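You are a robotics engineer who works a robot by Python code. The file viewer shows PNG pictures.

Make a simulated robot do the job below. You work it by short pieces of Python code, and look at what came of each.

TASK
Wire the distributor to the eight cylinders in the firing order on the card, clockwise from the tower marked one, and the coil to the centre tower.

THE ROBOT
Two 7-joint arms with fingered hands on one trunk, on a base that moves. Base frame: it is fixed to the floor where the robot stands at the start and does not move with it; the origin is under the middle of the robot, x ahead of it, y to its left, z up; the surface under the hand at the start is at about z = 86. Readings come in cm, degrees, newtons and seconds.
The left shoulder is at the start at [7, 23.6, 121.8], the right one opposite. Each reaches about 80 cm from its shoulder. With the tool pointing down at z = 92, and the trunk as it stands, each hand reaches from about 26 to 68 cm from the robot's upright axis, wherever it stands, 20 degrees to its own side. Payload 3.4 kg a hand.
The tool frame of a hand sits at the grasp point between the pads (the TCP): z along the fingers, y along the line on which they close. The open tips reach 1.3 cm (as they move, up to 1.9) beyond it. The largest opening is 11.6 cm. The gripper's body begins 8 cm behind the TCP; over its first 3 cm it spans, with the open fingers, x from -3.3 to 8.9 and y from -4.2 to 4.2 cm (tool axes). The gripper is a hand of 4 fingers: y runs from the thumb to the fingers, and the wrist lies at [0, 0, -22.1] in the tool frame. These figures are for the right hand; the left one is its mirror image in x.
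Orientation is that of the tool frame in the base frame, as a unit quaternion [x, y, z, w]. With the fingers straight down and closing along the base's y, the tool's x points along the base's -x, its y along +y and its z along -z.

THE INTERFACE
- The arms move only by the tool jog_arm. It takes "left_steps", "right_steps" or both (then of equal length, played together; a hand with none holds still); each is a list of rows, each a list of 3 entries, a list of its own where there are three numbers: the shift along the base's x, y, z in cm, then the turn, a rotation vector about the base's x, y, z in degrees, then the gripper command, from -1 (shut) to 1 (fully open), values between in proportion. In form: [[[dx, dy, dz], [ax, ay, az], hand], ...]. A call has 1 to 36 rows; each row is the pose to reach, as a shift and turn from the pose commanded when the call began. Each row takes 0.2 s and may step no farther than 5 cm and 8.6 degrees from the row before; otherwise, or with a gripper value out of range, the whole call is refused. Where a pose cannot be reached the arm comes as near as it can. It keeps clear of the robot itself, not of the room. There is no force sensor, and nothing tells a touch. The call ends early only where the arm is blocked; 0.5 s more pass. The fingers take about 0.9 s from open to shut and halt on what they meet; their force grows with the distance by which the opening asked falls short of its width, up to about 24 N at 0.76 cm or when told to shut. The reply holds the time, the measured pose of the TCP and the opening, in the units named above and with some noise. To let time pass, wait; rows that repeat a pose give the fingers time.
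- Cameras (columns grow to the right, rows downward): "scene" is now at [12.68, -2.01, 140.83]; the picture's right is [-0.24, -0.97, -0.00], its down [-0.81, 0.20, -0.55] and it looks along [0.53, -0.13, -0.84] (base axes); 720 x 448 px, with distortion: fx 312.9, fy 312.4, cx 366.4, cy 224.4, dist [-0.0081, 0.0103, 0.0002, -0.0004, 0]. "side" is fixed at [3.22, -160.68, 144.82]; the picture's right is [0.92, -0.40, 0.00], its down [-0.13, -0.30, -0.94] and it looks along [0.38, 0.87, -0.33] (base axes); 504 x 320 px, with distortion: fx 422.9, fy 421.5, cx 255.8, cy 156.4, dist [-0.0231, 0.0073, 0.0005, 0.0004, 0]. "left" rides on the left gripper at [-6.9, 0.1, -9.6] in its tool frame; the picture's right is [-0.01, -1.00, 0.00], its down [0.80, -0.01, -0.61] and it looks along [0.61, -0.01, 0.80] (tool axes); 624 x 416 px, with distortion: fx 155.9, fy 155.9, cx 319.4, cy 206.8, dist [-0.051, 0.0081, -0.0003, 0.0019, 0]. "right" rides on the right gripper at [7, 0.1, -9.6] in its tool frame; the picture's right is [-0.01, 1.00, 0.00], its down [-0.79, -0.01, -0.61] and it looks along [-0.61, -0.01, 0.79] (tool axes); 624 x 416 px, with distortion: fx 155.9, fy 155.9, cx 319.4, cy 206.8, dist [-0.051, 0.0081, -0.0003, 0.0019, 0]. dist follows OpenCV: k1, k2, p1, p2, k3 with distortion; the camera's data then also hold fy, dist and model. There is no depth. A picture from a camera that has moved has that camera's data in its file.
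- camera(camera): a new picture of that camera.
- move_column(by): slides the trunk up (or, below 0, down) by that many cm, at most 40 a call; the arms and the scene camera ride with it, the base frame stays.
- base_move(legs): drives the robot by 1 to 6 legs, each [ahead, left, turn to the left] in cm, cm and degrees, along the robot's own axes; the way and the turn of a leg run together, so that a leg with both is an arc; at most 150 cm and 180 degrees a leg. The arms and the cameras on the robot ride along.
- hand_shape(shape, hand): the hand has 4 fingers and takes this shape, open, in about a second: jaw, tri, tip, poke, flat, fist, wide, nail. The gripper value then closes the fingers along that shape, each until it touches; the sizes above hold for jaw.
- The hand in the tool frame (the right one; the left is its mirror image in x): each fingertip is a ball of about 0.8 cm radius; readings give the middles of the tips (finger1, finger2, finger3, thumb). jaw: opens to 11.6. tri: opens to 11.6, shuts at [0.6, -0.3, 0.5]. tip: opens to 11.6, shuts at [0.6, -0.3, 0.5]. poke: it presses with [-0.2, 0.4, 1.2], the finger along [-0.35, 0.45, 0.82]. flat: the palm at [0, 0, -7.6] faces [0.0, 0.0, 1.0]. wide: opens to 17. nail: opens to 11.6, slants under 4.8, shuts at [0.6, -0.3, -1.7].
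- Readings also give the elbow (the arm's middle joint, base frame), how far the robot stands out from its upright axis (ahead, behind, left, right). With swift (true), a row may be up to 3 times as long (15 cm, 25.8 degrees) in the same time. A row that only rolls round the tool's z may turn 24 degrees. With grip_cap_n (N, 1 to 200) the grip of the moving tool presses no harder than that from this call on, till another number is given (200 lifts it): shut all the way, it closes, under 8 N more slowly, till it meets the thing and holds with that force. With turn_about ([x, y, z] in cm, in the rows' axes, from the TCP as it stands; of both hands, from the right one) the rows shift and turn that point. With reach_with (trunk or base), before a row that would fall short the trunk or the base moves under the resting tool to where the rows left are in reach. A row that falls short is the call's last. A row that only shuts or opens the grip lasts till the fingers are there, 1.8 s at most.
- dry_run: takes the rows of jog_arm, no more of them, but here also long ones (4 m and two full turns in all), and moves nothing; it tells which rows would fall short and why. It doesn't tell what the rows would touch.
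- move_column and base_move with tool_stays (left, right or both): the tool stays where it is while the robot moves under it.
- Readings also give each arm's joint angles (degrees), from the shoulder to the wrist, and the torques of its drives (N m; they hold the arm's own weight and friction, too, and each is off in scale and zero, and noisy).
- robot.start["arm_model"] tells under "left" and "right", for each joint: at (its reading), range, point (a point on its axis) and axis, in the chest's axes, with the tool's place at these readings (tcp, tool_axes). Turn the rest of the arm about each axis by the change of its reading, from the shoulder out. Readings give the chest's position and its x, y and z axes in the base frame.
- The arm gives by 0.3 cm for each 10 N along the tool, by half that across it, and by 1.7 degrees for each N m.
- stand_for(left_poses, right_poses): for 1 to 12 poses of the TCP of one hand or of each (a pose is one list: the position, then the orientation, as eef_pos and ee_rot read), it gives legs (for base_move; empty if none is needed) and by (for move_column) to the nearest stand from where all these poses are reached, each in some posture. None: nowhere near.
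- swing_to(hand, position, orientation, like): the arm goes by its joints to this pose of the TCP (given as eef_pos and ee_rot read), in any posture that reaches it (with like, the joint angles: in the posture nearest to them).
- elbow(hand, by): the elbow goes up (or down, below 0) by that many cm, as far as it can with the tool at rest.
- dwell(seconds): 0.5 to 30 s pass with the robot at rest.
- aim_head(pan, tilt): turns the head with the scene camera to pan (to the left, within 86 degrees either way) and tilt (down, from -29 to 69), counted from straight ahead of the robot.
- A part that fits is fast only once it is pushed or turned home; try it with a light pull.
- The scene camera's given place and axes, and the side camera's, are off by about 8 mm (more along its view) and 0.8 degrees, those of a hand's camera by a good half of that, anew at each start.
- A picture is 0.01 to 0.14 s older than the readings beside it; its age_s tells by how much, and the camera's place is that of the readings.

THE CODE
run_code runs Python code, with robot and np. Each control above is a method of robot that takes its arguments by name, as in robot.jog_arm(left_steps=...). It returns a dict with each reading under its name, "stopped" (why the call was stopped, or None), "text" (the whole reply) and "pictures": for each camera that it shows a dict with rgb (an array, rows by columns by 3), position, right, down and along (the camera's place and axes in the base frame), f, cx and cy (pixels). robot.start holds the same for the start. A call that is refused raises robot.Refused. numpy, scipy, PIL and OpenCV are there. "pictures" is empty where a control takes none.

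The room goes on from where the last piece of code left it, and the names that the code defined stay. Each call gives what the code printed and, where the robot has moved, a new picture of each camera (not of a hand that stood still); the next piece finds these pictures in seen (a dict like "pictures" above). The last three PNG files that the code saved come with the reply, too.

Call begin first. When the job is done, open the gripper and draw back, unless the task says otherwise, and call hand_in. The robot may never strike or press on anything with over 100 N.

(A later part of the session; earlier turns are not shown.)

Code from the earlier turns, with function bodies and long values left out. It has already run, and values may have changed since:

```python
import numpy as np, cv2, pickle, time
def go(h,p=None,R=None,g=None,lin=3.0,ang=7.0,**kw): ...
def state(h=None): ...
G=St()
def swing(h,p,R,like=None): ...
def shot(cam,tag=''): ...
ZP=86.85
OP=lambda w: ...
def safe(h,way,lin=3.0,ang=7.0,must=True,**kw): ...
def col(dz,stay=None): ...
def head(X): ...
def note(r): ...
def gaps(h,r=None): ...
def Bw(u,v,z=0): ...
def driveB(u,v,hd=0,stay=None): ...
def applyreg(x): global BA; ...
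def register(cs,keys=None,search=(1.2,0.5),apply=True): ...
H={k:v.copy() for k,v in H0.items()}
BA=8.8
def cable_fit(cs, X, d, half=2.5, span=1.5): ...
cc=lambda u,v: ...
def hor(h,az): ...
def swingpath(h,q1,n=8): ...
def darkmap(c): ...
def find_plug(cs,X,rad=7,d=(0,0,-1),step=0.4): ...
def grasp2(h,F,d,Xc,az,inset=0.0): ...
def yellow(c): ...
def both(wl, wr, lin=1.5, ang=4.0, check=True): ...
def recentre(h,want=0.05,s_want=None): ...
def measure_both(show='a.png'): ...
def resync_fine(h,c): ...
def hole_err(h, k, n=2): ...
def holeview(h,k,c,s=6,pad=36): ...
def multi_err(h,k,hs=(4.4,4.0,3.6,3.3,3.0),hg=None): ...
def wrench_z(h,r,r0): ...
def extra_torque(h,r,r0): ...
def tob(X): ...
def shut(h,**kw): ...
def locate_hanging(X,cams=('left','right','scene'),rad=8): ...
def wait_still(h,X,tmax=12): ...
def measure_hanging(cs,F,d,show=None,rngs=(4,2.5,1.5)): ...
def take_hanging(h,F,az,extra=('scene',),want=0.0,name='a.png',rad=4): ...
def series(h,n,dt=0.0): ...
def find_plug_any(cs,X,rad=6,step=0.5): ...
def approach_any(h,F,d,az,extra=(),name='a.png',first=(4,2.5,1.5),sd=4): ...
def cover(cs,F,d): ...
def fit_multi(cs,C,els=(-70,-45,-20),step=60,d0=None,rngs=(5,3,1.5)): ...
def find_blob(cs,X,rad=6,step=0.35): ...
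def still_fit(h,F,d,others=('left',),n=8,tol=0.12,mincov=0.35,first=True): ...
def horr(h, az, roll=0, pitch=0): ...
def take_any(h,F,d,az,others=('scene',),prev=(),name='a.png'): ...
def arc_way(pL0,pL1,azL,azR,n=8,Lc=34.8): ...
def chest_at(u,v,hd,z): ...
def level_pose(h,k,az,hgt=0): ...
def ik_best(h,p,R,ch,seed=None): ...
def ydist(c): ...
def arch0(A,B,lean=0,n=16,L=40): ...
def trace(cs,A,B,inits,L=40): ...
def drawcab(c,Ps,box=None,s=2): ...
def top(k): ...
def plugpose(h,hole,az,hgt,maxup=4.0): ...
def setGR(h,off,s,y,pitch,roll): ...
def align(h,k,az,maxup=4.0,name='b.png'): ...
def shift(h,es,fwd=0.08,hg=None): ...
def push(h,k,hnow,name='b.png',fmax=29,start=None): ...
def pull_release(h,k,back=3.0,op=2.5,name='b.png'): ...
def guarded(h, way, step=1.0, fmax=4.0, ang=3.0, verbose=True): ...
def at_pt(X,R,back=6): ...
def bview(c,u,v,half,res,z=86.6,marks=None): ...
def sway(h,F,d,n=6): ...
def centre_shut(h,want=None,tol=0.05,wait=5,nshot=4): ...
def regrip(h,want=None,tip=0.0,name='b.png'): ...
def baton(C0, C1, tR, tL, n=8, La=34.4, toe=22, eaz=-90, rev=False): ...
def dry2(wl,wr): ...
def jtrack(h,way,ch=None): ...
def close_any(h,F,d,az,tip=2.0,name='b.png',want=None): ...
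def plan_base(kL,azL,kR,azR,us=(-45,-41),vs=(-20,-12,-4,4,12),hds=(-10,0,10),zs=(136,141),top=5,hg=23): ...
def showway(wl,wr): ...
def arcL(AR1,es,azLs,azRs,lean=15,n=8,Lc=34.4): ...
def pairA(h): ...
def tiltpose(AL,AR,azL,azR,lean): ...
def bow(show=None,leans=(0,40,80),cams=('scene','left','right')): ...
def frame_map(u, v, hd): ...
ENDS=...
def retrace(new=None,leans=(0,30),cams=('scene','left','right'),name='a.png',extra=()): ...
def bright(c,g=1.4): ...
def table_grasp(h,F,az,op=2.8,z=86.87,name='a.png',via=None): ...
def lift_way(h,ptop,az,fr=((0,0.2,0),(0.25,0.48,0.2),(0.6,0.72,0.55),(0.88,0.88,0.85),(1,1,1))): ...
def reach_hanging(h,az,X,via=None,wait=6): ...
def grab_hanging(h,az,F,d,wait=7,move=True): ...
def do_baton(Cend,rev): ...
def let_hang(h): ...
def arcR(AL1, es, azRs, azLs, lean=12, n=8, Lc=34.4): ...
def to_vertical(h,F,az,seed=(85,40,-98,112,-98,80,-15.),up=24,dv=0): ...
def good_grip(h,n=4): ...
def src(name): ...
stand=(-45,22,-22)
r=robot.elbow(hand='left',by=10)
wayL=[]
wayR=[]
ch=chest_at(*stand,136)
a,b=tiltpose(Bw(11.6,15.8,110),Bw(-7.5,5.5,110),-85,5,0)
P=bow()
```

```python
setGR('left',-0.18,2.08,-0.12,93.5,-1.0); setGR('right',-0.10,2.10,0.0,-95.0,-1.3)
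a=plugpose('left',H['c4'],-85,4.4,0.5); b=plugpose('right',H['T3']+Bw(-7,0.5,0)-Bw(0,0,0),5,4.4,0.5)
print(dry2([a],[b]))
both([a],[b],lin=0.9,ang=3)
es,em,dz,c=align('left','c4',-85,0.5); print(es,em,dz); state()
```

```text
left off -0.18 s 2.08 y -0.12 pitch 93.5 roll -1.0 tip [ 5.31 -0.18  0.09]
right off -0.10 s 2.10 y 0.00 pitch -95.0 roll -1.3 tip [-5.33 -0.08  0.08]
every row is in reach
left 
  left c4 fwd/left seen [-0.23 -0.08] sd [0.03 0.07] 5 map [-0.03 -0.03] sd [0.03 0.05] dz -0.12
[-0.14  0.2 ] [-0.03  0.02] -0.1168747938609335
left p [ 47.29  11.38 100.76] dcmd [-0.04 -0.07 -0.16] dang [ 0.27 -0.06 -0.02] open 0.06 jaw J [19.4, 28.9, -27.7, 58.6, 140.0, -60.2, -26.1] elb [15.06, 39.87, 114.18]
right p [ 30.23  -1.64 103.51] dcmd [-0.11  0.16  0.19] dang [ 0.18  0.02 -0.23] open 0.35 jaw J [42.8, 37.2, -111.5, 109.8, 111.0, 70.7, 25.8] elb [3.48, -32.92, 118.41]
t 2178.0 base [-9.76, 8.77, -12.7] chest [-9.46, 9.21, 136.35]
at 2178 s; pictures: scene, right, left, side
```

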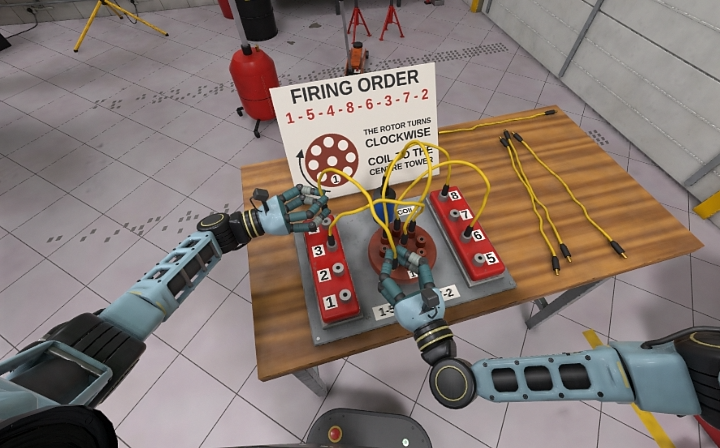

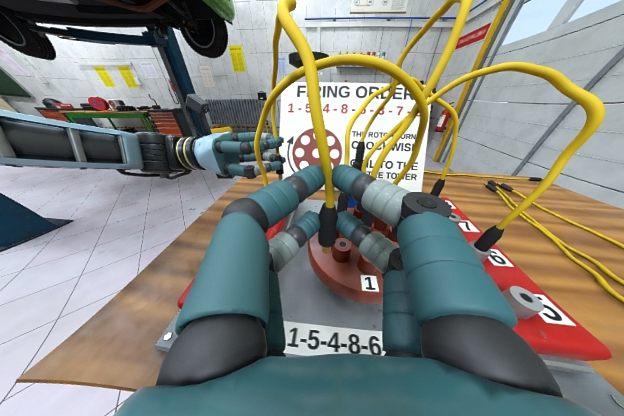

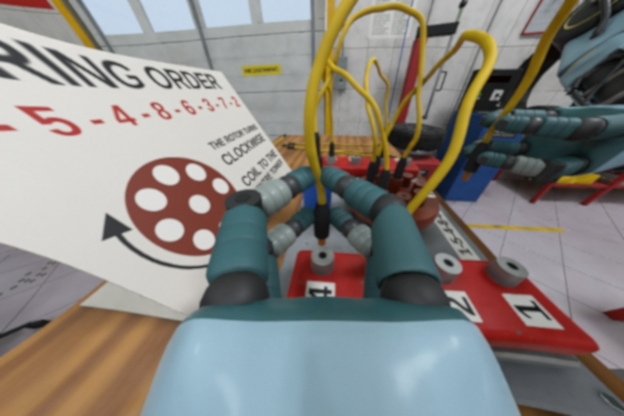

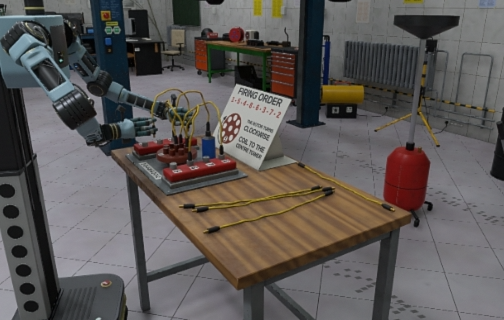

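```python
shift('left',es,0.08)
ok=push('left','c4',3.0+dz); print(ok)
if ok: print(pull_release('left','c4',op=2.1))
state()
```

```text
1.30:h1.27 F[-1, 1, 0] | 1.05:h1.03 F[-1, 1, 1] | 0.80:h0.91 F[-1, 0, 2] | 0.50:h0.72 F[-1, 1, 6] | 0.20:h0.41 F[-1, 0, 8] | 0.00:h0.32 F[-1, 1, 10] | -0.15:h0.28 F[-1, 1, 12] | -0.25:h0.26 F[-2, 2, 15] | -0.35:h0.26 F[-1, 0, 16] | -0.45:h0.20 F[-1, 2, 19] | -0.55:h0.18 F[-1, 2, 19] | -0.65:h-0.18 F[-1, 1, 14] | -0.75:h-0.19 F[-1, 1, 16] | -0.85:h-0.15 F[-1, 1, 19] CLICK at 19 N
True
pull -0.45:h-0.19 F9.8 | -0.25:h-0.10 F4.5 | -0.10:h-0.07 F1.4 | 0.03:h-0.17 F-5.9
seated plug minus socket [-0.11 -0.08 -0.18] [102. -87.]
True
left p [46.62 14.42 97.68] dcmd [ 0.14 -0.14 -0.06] dang [ 0.33 -0.11  0.05] open 2.26 jaw J [19.6, 27.4, -25.0, 48.7, 139.6, -68.0, -31.3] elb [15.64, 39.44, 113.42]
right p [ 30.22  -1.64 103.24] dcmd [-0.12  0.16 -0.08] dang [ 0.11 -0.07 -0.16] open 0.35 jaw J [42.8, 37.2, -111.5, 109.8, 110.9, 70.7, 25.9] elb [3.33, -32.84, 118.08]
t 2194.5 base [-9.76, 8.77, -12.7] chest [-9.46, 9.28, 136.15]
at 2194 s; pictures: scene, left, side, b.png
```

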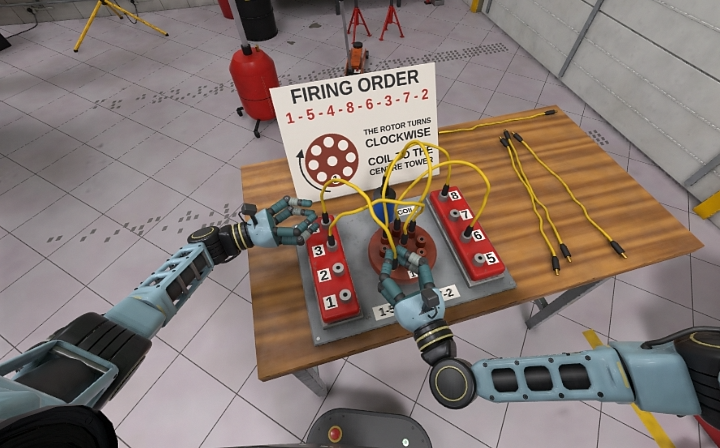

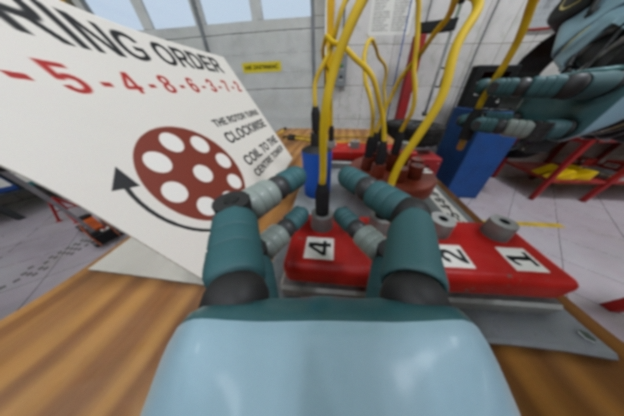

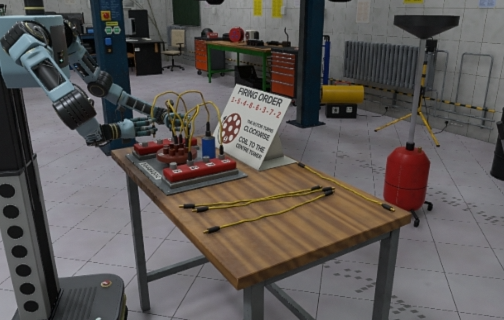

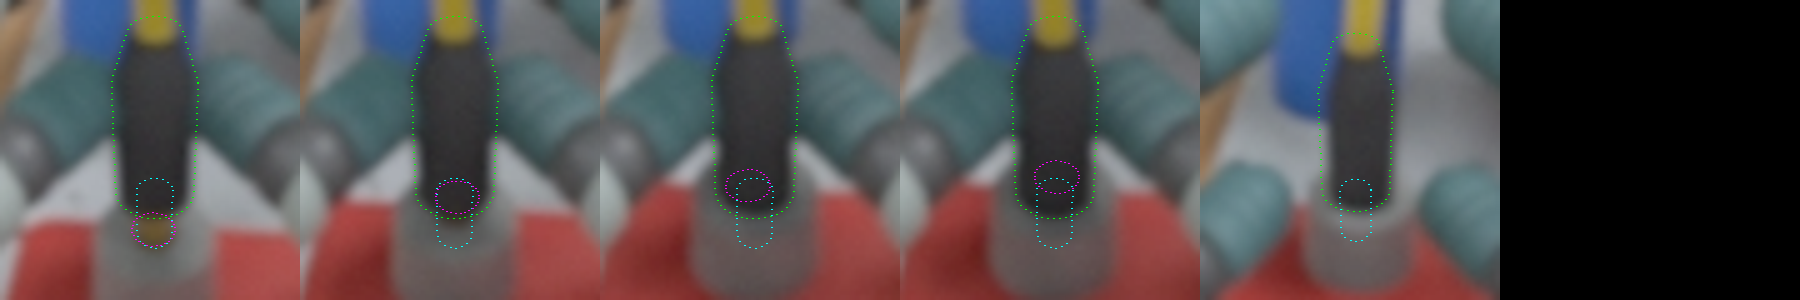

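```python
p,R=G.cmd['left']; go('left',p-R.apply([0,0,4])+[0,0,3],lin=1.0)
b=plugpose('right',H['T3'],5,4.4,0.5)
print(guarded('right',[(b[0],b[1],G.grip['right'])],step=0.8,fmax=4))
print(gaps('right'))
es,em,dz,c=align('right','T3',5,0.5); print(es,em,dz); state()
holeview('right','T3',c,6,40).save('b.png')
```

```text
guard ok [0.9, 0.4, 1.2, 1.3, 1.6, 1.1, 0.6, 1.4]
True
(2.37, 1.79)
  right T3 fwd/left seen [ 0.04 -0.01] sd [0.02 0.02] 5 map [0.1  0.01] sd [0.02 0.07] dz -0.04
[0.04 0.01] [0.1  0.03] -0.042650865515626094
left p [ 45.51  18.37 100.5 ] dcmd [-0.01 -0.07 -0.21] dang [ 0.16 -0.07 -0.13] open 2.26 jaw J [12.7, 35.1, -21.1, 60.8, 141.4, -67.1, -26.3] elb [13.21, 43.43, 114.36]
right p [ 37.21  -1.3  101.93] dcmd [-0.13 -0.07  0.01] dang [ 0.12 -0.15 -0.15] open 0.35 jaw J [45.5, 30.4, -107.2, 96.5, 114.3, 63.6, 31.5] elb [6.08, -30.57, 118.04]
t 2205.4 base [-9.76, 8.77, -12.7] chest [-9.49, 9.14, 136.25]
at 2205 s; pictures: scene, right, left, side, b.png
```

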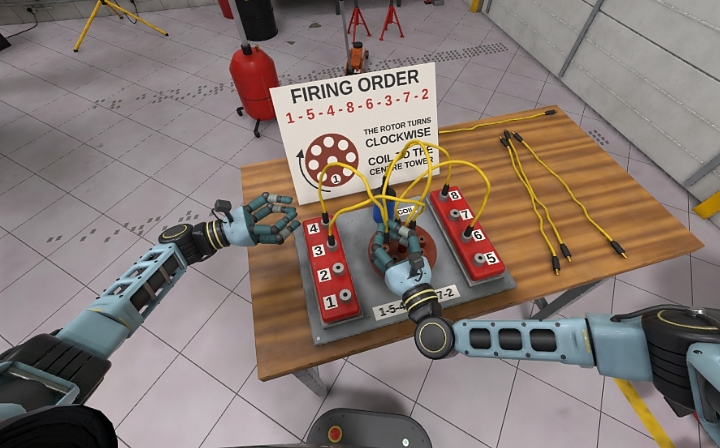

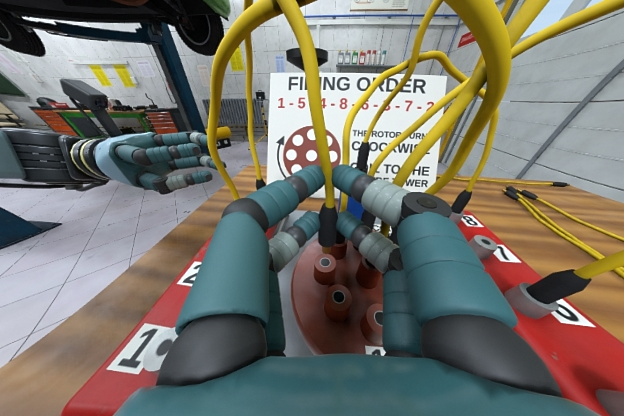

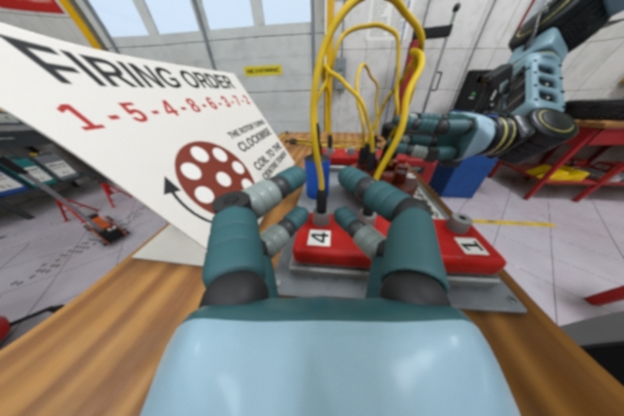

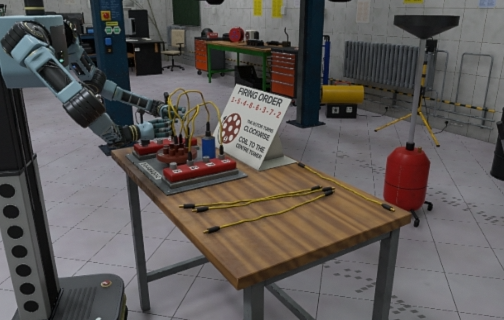

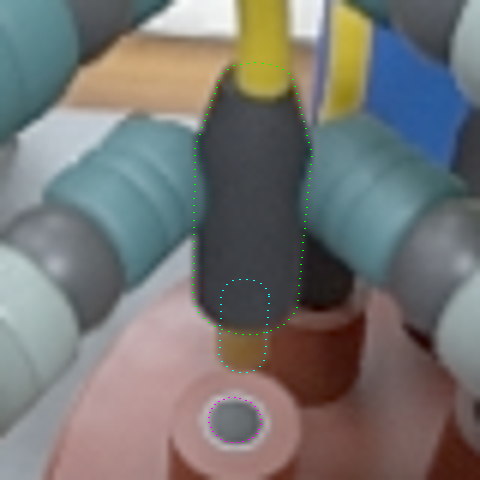

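```python
shift('right',es,0.04)
ok=push('right','T3',3.0+dz); print(ok)
if ok: print(pull_release('right','T3',op=2.1))
state()
```

```text
1.30:h1.28 F[0, 0, 0] | 1.05:h1.01 F[0, 0, 0] | 0.80:h0.95 F[0, -1, 3] | 0.50:h0.67 F[0, 0, 6] | 0.20:h0.39 F[0, 0, 6] | 0.00:h0.36 F[0, 0, 9] | -0.15:h0.31 F[0, 0, 11] | -0.25:h0.27 F[-1, -1, 14] | -0.35:h0.25 F[0, 0, 14] | -0.45:h0.23 F[-1, 0, 17] | -0.55:h0.21 F[0, 0, 17] | -0.65:h-0.20 F[-1, 0, 14] | -0.75:h-0.27 F[-1, 0, 13] | -0.85:h-0.31 F[-1, -1, 17] CLICK at 17 N
True
pull -0.45:h-0.18 F8.1 | -0.25:h-0.22 F3.3 | -0.10:h-0.19 F-0.1 | 0.03:h-0.17 F-3.4 | 0.15:h-0.20 F-8.0
seated plug minus socket [ 0.11  0.03 -0.19] [-170.  -87.]
True
left p [ 45.51  18.34 100.65] dcmd [-0.01 -0.1  -0.06] dang [ 0.22 -0.12  0.16] open 2.26 jaw J [12.8, 35.0, -21.2, 60.5, 141.4, -67.2, -26.4] elb [12.94, 43.29, 114.52]
right p [34.33 -1.92 98.81] dcmd [-0.18  0.01  0.03] dang [ 0.11 -0.07 -0.16] open 2.17 jaw J [42.2, 30.2, -110.5, 93.2, 109.6, 67.1, 35.6] elb [5.19, -29.97, 116.99]
t 2221.1 base [-9.76, 8.77, -12.7] chest [-9.42, 9.12, 136.21]
at 2221 s; pictures: scene, right, side, b.png
```

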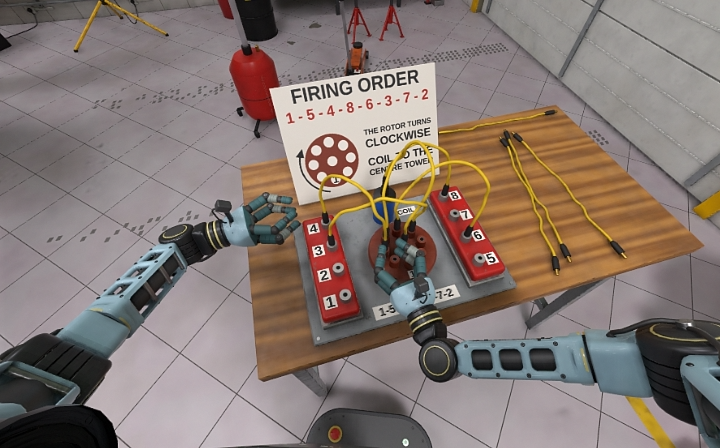

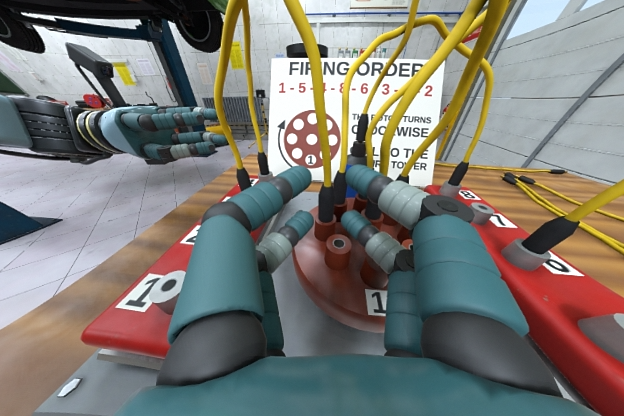

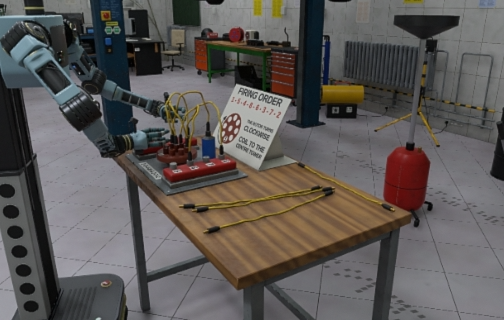

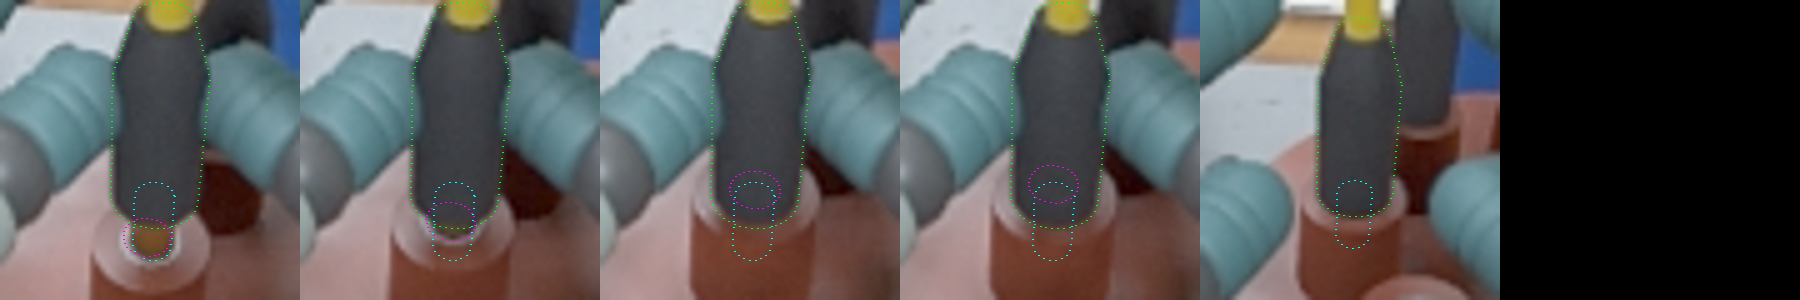

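```python
p,R=G.cmd['right']; print(guarded('right',[(p-R.apply([0,0,7])+[0,0,1.5],R,G.grip['right'])],step=1.0,fmax=4))
p,R=G.cmd['right']; go('right',p+[0,0,6],lin=1.2)
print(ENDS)
retrace('c',leans=(-20,0,30))
for n in ('to_vertical','table_grasp','lift_way','reach_hanging','fit_table','pick2','swing','safe','bview'):
    r=src(n); print('#',r[0] if r else None); print(r[1] if r else n)
```

```text
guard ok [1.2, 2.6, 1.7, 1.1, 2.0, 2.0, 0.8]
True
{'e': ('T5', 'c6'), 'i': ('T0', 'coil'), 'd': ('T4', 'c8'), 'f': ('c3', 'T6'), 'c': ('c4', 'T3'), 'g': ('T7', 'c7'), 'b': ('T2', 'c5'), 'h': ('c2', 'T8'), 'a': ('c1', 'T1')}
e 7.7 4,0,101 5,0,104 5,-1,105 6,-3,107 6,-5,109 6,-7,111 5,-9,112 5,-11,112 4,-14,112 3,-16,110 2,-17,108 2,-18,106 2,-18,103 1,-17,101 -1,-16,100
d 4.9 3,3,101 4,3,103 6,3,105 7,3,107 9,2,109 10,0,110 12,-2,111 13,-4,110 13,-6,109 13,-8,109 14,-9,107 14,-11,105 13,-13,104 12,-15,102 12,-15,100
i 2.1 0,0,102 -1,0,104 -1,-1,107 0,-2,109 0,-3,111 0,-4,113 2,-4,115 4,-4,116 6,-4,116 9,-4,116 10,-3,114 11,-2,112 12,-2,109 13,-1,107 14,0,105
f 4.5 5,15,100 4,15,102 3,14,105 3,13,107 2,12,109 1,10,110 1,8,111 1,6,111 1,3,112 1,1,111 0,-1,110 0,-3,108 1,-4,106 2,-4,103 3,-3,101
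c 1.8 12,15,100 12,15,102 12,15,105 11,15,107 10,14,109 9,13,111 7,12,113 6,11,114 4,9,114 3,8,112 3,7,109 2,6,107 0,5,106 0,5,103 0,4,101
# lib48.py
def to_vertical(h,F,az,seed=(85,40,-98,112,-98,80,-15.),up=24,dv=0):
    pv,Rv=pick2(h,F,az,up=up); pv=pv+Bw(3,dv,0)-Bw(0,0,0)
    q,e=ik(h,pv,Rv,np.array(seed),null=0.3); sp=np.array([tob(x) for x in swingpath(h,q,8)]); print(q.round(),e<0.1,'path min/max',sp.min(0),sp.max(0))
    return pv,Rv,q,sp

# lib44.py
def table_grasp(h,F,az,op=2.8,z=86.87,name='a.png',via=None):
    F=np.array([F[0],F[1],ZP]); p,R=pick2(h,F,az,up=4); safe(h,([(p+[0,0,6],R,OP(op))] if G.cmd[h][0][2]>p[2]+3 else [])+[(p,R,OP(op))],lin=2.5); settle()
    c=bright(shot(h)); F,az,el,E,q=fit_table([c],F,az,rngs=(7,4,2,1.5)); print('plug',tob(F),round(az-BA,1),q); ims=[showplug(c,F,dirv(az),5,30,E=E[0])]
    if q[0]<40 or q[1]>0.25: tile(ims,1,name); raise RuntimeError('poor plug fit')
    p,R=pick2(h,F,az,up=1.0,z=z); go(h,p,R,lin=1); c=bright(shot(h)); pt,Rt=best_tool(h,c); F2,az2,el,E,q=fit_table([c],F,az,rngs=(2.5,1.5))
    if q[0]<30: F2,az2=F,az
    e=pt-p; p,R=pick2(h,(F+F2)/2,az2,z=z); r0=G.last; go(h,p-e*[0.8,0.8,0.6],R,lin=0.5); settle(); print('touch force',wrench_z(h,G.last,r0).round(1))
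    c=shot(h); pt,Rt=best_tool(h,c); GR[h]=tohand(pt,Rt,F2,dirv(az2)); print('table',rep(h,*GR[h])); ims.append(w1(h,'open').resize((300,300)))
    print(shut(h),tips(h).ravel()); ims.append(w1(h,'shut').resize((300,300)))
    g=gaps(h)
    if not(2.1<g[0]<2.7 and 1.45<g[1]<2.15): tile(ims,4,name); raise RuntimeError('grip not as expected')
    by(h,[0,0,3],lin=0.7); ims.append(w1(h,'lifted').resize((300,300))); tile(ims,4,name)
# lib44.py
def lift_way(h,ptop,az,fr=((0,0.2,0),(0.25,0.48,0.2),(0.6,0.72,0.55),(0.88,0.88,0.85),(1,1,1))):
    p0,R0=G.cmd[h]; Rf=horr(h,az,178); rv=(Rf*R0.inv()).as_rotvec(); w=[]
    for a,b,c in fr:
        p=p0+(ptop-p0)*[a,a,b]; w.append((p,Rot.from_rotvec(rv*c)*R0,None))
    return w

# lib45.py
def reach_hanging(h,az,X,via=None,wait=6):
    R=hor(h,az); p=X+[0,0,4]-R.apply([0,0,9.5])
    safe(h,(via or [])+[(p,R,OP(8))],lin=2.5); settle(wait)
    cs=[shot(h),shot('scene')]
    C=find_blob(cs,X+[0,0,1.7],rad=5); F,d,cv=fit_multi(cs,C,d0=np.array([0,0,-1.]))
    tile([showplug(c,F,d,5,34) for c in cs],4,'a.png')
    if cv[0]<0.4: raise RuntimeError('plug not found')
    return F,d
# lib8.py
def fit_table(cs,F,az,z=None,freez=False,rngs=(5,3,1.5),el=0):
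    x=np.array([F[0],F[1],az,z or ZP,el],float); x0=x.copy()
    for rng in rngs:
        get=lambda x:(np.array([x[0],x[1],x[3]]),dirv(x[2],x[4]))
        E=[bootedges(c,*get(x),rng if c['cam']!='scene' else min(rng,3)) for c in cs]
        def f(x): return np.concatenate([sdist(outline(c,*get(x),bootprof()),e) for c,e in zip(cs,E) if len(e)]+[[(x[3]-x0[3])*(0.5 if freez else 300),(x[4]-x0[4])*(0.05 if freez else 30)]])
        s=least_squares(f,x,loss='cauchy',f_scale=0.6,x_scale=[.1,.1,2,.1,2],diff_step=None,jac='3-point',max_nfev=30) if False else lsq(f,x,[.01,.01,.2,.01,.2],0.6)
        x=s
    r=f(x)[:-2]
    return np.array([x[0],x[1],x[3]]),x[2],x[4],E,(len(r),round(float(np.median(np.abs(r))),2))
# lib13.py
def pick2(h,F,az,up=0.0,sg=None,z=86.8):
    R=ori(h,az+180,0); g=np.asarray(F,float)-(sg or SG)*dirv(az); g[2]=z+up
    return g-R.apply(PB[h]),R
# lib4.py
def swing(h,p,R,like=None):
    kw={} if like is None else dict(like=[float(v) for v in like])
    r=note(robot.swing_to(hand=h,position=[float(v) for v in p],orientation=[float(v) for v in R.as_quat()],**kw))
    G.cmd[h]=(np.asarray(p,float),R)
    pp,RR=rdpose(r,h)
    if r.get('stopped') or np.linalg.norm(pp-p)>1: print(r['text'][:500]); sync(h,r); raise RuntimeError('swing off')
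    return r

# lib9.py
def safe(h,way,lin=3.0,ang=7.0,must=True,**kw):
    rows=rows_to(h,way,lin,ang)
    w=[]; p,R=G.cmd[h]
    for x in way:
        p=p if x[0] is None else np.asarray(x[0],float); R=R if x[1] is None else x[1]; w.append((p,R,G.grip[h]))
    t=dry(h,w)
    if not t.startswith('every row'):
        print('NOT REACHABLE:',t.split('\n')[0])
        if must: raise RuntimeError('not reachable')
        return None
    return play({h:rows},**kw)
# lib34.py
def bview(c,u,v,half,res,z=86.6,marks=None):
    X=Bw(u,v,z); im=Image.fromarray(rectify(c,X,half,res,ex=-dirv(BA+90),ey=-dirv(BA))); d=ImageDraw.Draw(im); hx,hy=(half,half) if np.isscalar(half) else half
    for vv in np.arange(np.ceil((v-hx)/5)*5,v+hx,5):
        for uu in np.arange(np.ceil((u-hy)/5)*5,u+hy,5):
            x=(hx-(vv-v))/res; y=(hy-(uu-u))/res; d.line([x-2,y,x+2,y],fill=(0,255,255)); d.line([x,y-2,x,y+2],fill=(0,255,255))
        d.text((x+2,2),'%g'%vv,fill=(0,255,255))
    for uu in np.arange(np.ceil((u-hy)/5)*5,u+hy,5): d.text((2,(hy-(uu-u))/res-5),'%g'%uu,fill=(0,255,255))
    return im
at 2228 s; pictures: scene, right, side, a.png
```

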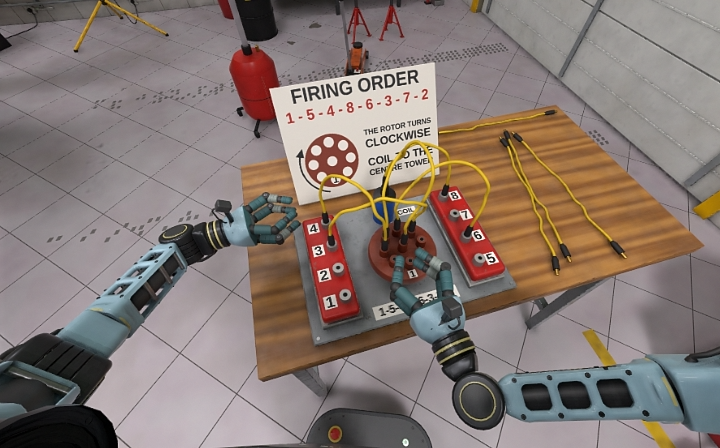

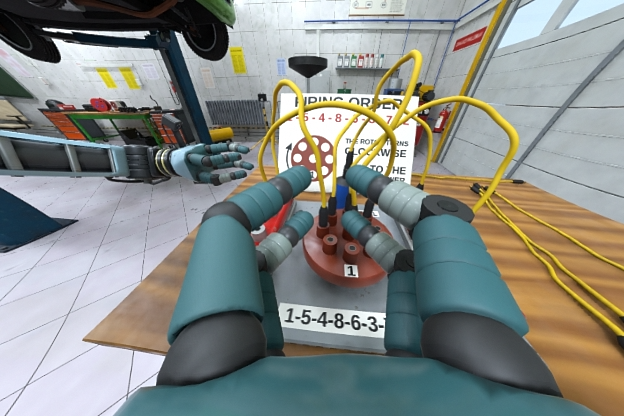

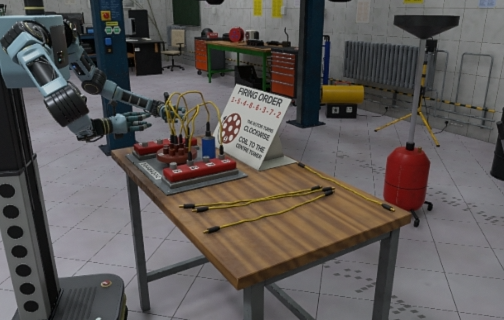

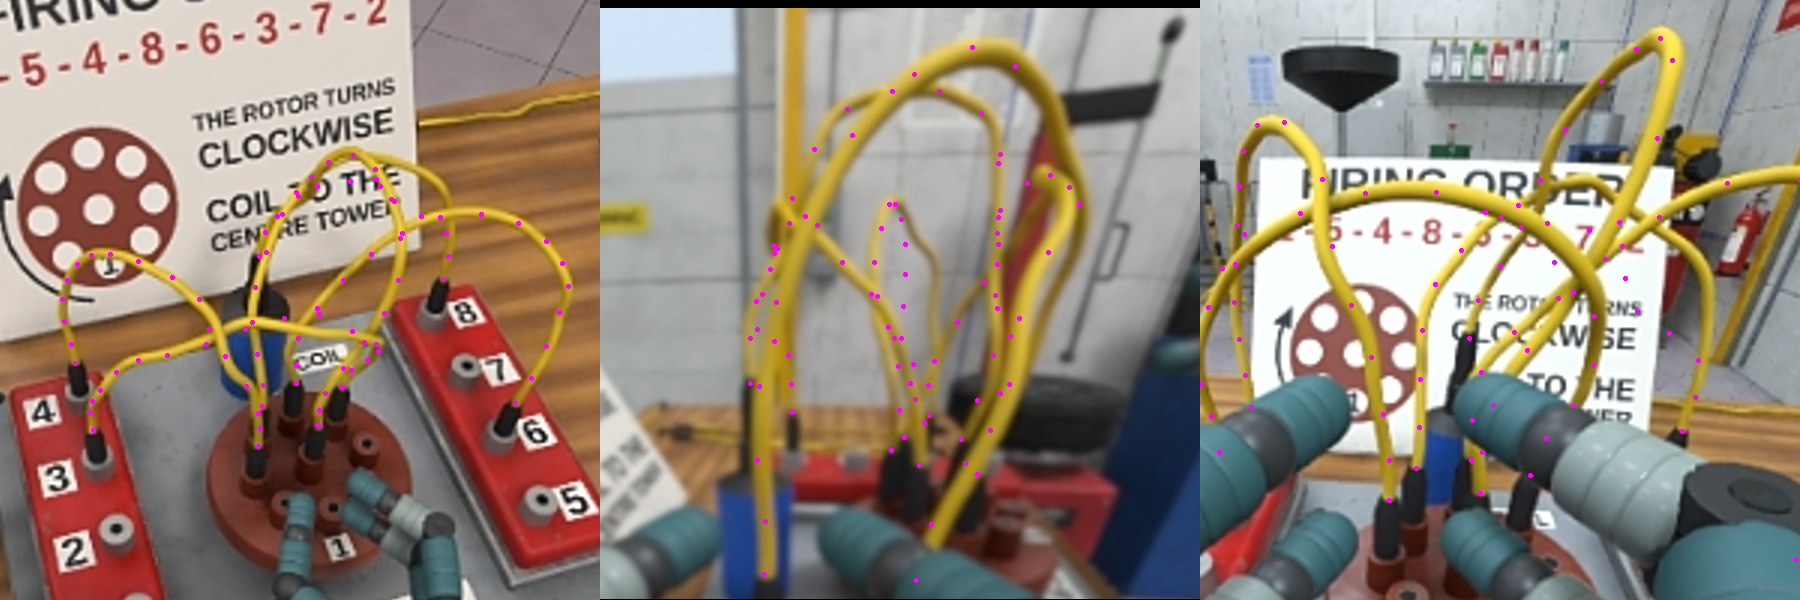

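```python
pl,Rl=G.cmd['left']; pr,Rr=G.cmd['right']
both([(pl+[0,0,8],Rl)],[(pr+[0,0,4],Rr)],lin=2,ang=4)
col(6)
fm=frame_map(-44,-52,0)
A=fm((Bw(4,-42,126),hor('left',-38))); B=fm((Bw(4,-70,124),hor('right',30)))
pl,Rl=G.cmd['left']; pr,Rr=G.cmd['right']
print(tob(pl),tob(pr),tob(A[0]),tob(B[0]))
wl=[(np.r_[pl[:2],125],Rl),A]; wr=[(np.r_[pr[:2],124]+0*pr,Rr),B]
print(dry2(wl,wr)); print(jtrack('left',wl)); print(jtrack('right',wr))
```

```text
[ 10.94  22.61 114.71] [-10.04   3.55 116.22] [  3.15  13.22 126.  ] [ -7.11 -12.83 124.  ]
every row is in reach
left 
[[  6.  52. -10.  97. 141. -52.   2.   0.]
 [ 13.  63. -44. 132. 136.  19.   6.   0.]]
[[  52.   54. -106.  142.  125.   69.    8.    0.]
 [  62.   83. -102.  131.  107.   36.   49.    0.]]
at 2231 s; pictures: scene, right, left, side
```

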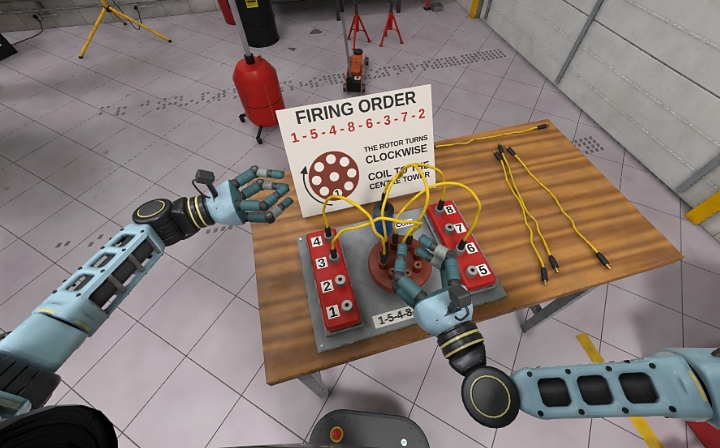

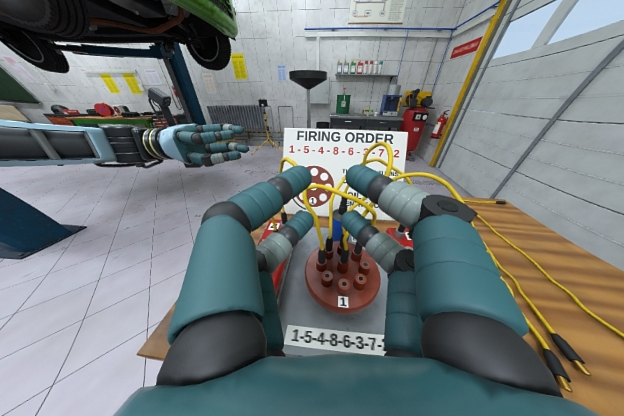

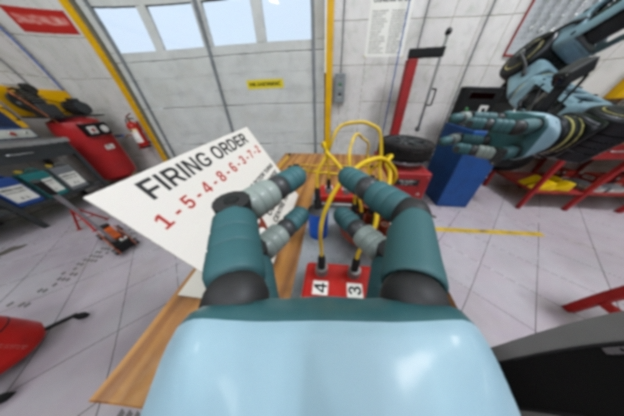

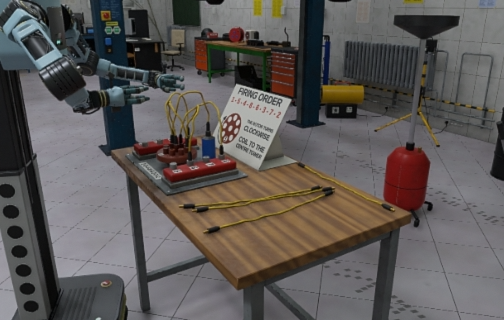

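```python
both(wl,wr,lin=2.5,ang=5); state()
driveB(-44,-52,0); head(Bw(2,-50,86)); state()
c=shot('scene'); bview(c,12,-52,(28,36),0.07).save('a.png')
```

```text
left p [ 39.24   7.75 125.85] dcmd [-0.02 -0.22 -0.15] dang [ 0.39  0.26 -0.15] open 2.25 jaw J [11.5, 63.4, -43.1, 132.8, 135.7, 18.6, 5.5] elb [12.25, 52.63, 128.81]
right p [ 32.82 -19.36 123.9 ] dcmd [-0.29 -0.02 -0.1 ] dang [ 0.16  0.02 -0.21] open 2.16 jaw J [61.9, 83.1, -102.5, 132.3, 107.2, 37.1, 47.1] elb [-9.32, -42.59, 138.9]
t 2235.1 base [-9.76, 8.77, -12.7] chest [-9.51, 9.08, 142.17]
resync left [ 0.34 -0.7  -0.06]
resync right [-0.03 -0.65 -0.07]
left p [ 48.4  -47.07 125.74] dcmd [ 0.03  0.12 -0.2 ] dang [0. 0. 0.] open 2.25 jaw J [11.5, 63.4, -43.1, 132.8, 135.7, 18.6, 5.5] elb [6.66, -15.47, 128.44]
right p [ 52.18 -74.62 123.94] dcmd [-0.1   0.19  0.01] dang [-0.08 -0.03 -0.08] open 2.16 jaw J [61.9, 83.0, -102.4, 132.2, 107.4, 37.1, 46.9] elb [21.82, -111.97, 138.77]
t 2241.0 base [2.12, -63.72, 8.8] chest [2.58, -63.76, 142.18]
at 2241 s; pictures: scene, right, left, side, a.png
```

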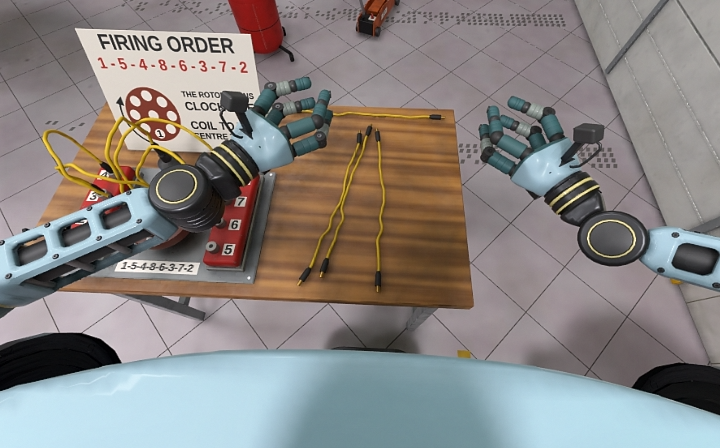

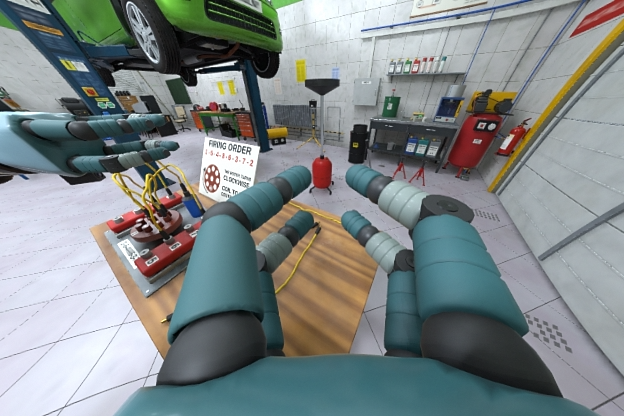

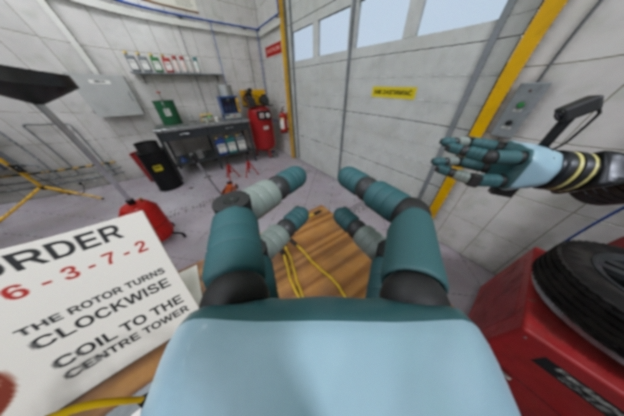

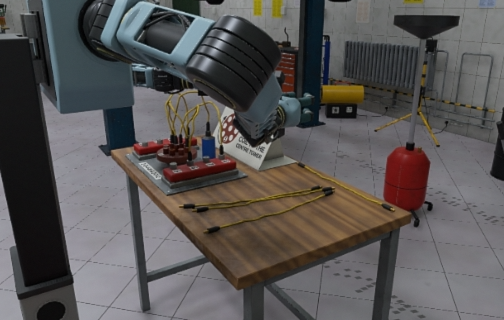

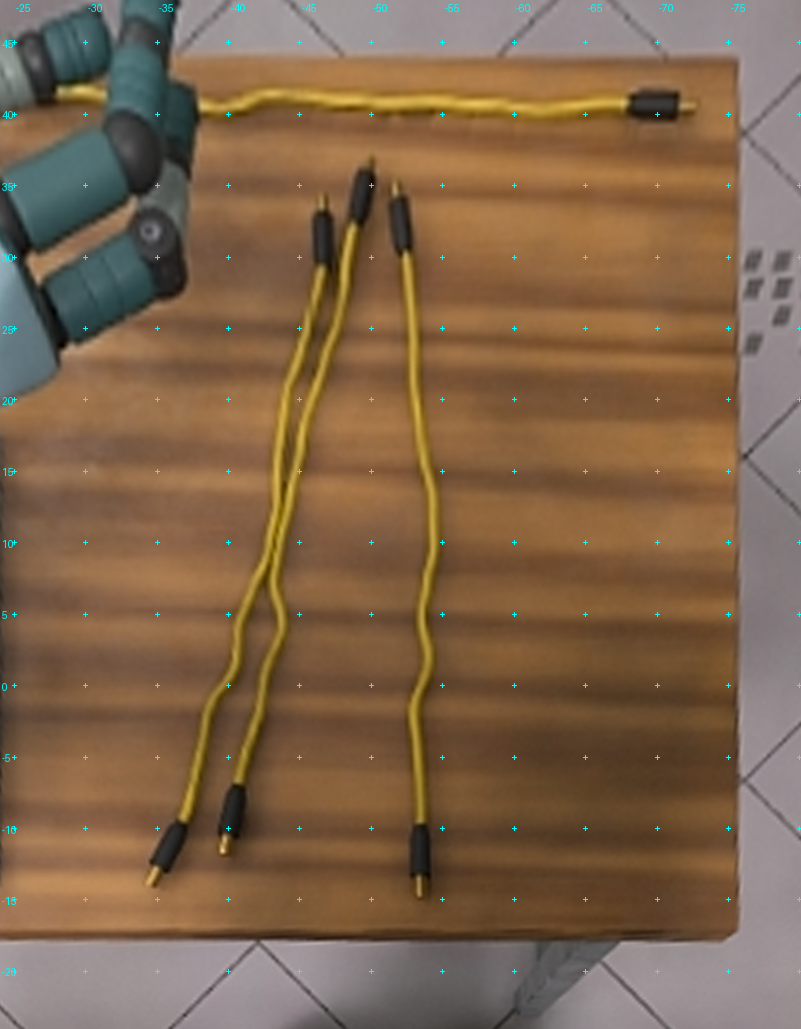

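```python
safe('right',[(Bw(4,-70,116),hor('right',30),OP(2.8))],lin=2.5)
F=Bw(-13.3,-53.5,ZP); az=BA+181
pv,Rv,q,sp=to_vertical('right',F,az,dv=-6); print(sp.round())
if sp[:,2].min()>103 and sp[:,1].max()<-50:
    swing('right',pv,Rv,like=q); state()
    table_grasp('right',F,az,op=2.6,z=86.82)
```

```text
[  85.   34. -101.  115. -100.   79.   -9.] True path min/max [-23.77 -69.7  111.28] [  3.94 -52.27 130.54]
[[  4. -70. 116.]
 [  1. -62. 124.]
 [ -5. -57. 129.]
 [-13. -53. 131.]
 [-20. -52. 128.]
 [-24. -54. 122.]
 [-22. -56. 116.]
 [-16. -58. 111.]
 [ -6. -59. 111.]]
left p [ 48.32 -46.85 125.93] dcmd [-0.05  0.34 -0.01] dang [-0.08  0.02  0.08] open 2.25 jaw J [10.6, 63.0, -42.7, 132.6, 134.6, 18.4, 6.0] elb [6.74, -15.35, 128.89]
right p [ 41.06 -65.26 111.27] dcmd [ 0.02  0.01 -0.01] dang [-0.02  0.23  0.18] open 2.87 jaw J [84.0, 33.8, -100.4, 114.7, -100.3, 79.7, -9.0] elb [38.66, -94.88, 139.43]
t 2246.6 base [2.12, -63.72, 8.8] chest [2.6, -63.56, 142.54]
plug [-13.31 -53.51  86.85] 180.1 (50, 0.03)
touch force [-0.  -0.1  3.7]
table off 0.04 s 2.11 y -0.13 pitch -90.0 roll -0.1 tip [-5.36 -0.14  0.52]
open 2252.0 off 0.23 s 2.25 y -0.08 pitch -92.3 roll 0.1 tip [-5.51 -0.07  0.56] (4.14, 4.31) 0.05
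(2.4, 1.86) [ 1.87  0.9   0.55 -1.97  1.32  0.41 -1.96 -1.08  0.46  1.72 -0.96  0.56]
shut 2254.4 off 0.34 s 2.23 y 0.08 pitch -93.9 roll -0.7 tip [-5.49  0.03  0.58] (2.4, 1.86) 0.04
lifted 2255.9 off 0.50 s 2.22 y 0.06 pitch -97.3 roll -0.1 tip [-5.51  0.05  0.52] (2.24, 1.86) 0.08
at 2256 s; pictures: scene, right, left, side, a.png
```

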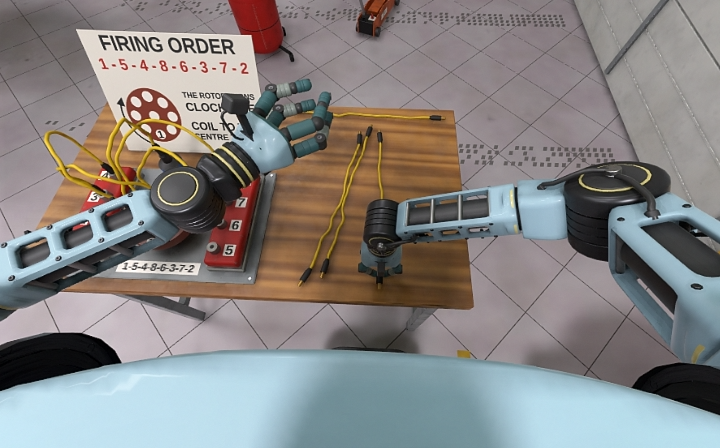

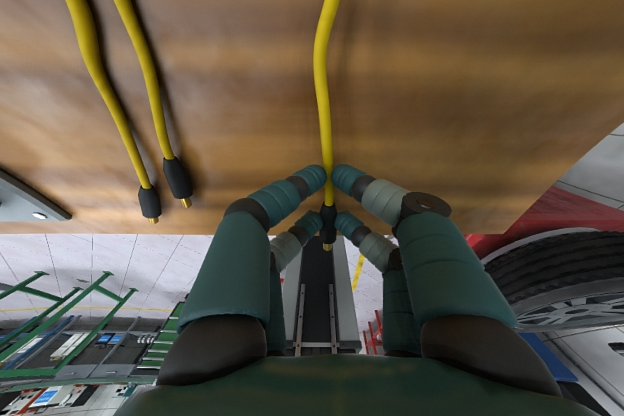

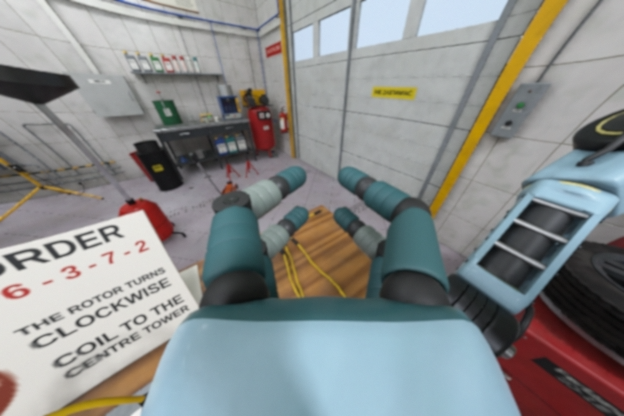

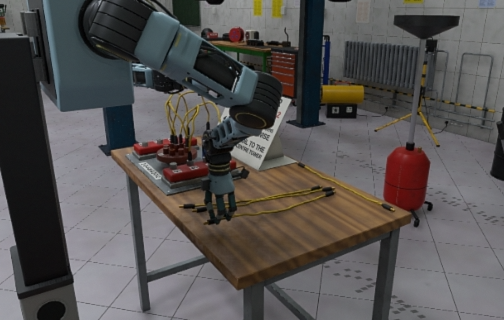

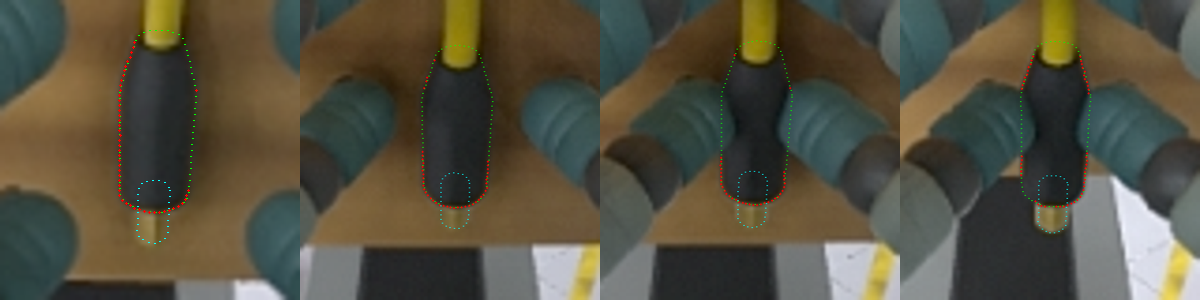

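```python
safe('left',[(Bw(6,-35,126),hor('left',-38),OP(8))],lin=2.5)
w=lift_way('right',Bw(10,-55,142),66); safe('right',w,lin=0.8,ang=3.5); head(Bw(10,-50,112)); print(gaps('right')); state()
```

```text
(2.31, 1.91)
left p [ 49.38 -39.15 125.99] dcmd [-0.08  0.09 -0.01] dang [ 0.12  0.14 -0.05] open 7.89 jaw J [-12.3, 59.1, -10.5, 126.7, 119.1, -2.0, 22.6] elb [1.69, -16.65, 127.81]
right p [ 56.64 -58.39 142.08] dcmd [0.17 0.01 0.08] dang [-0.12  0.21 -0.08] open 0.0 jaw J [68.0, 54.9, -64.3, 109.2, -44.0, 19.0, 38.1] elb [32.66, -104.48, 136.67]
t 2279.4 base [2.12, -63.72, 8.8] chest [2.53, -63.66, 142.27]
at 2279 s; pictures: scene, right, left, side
```

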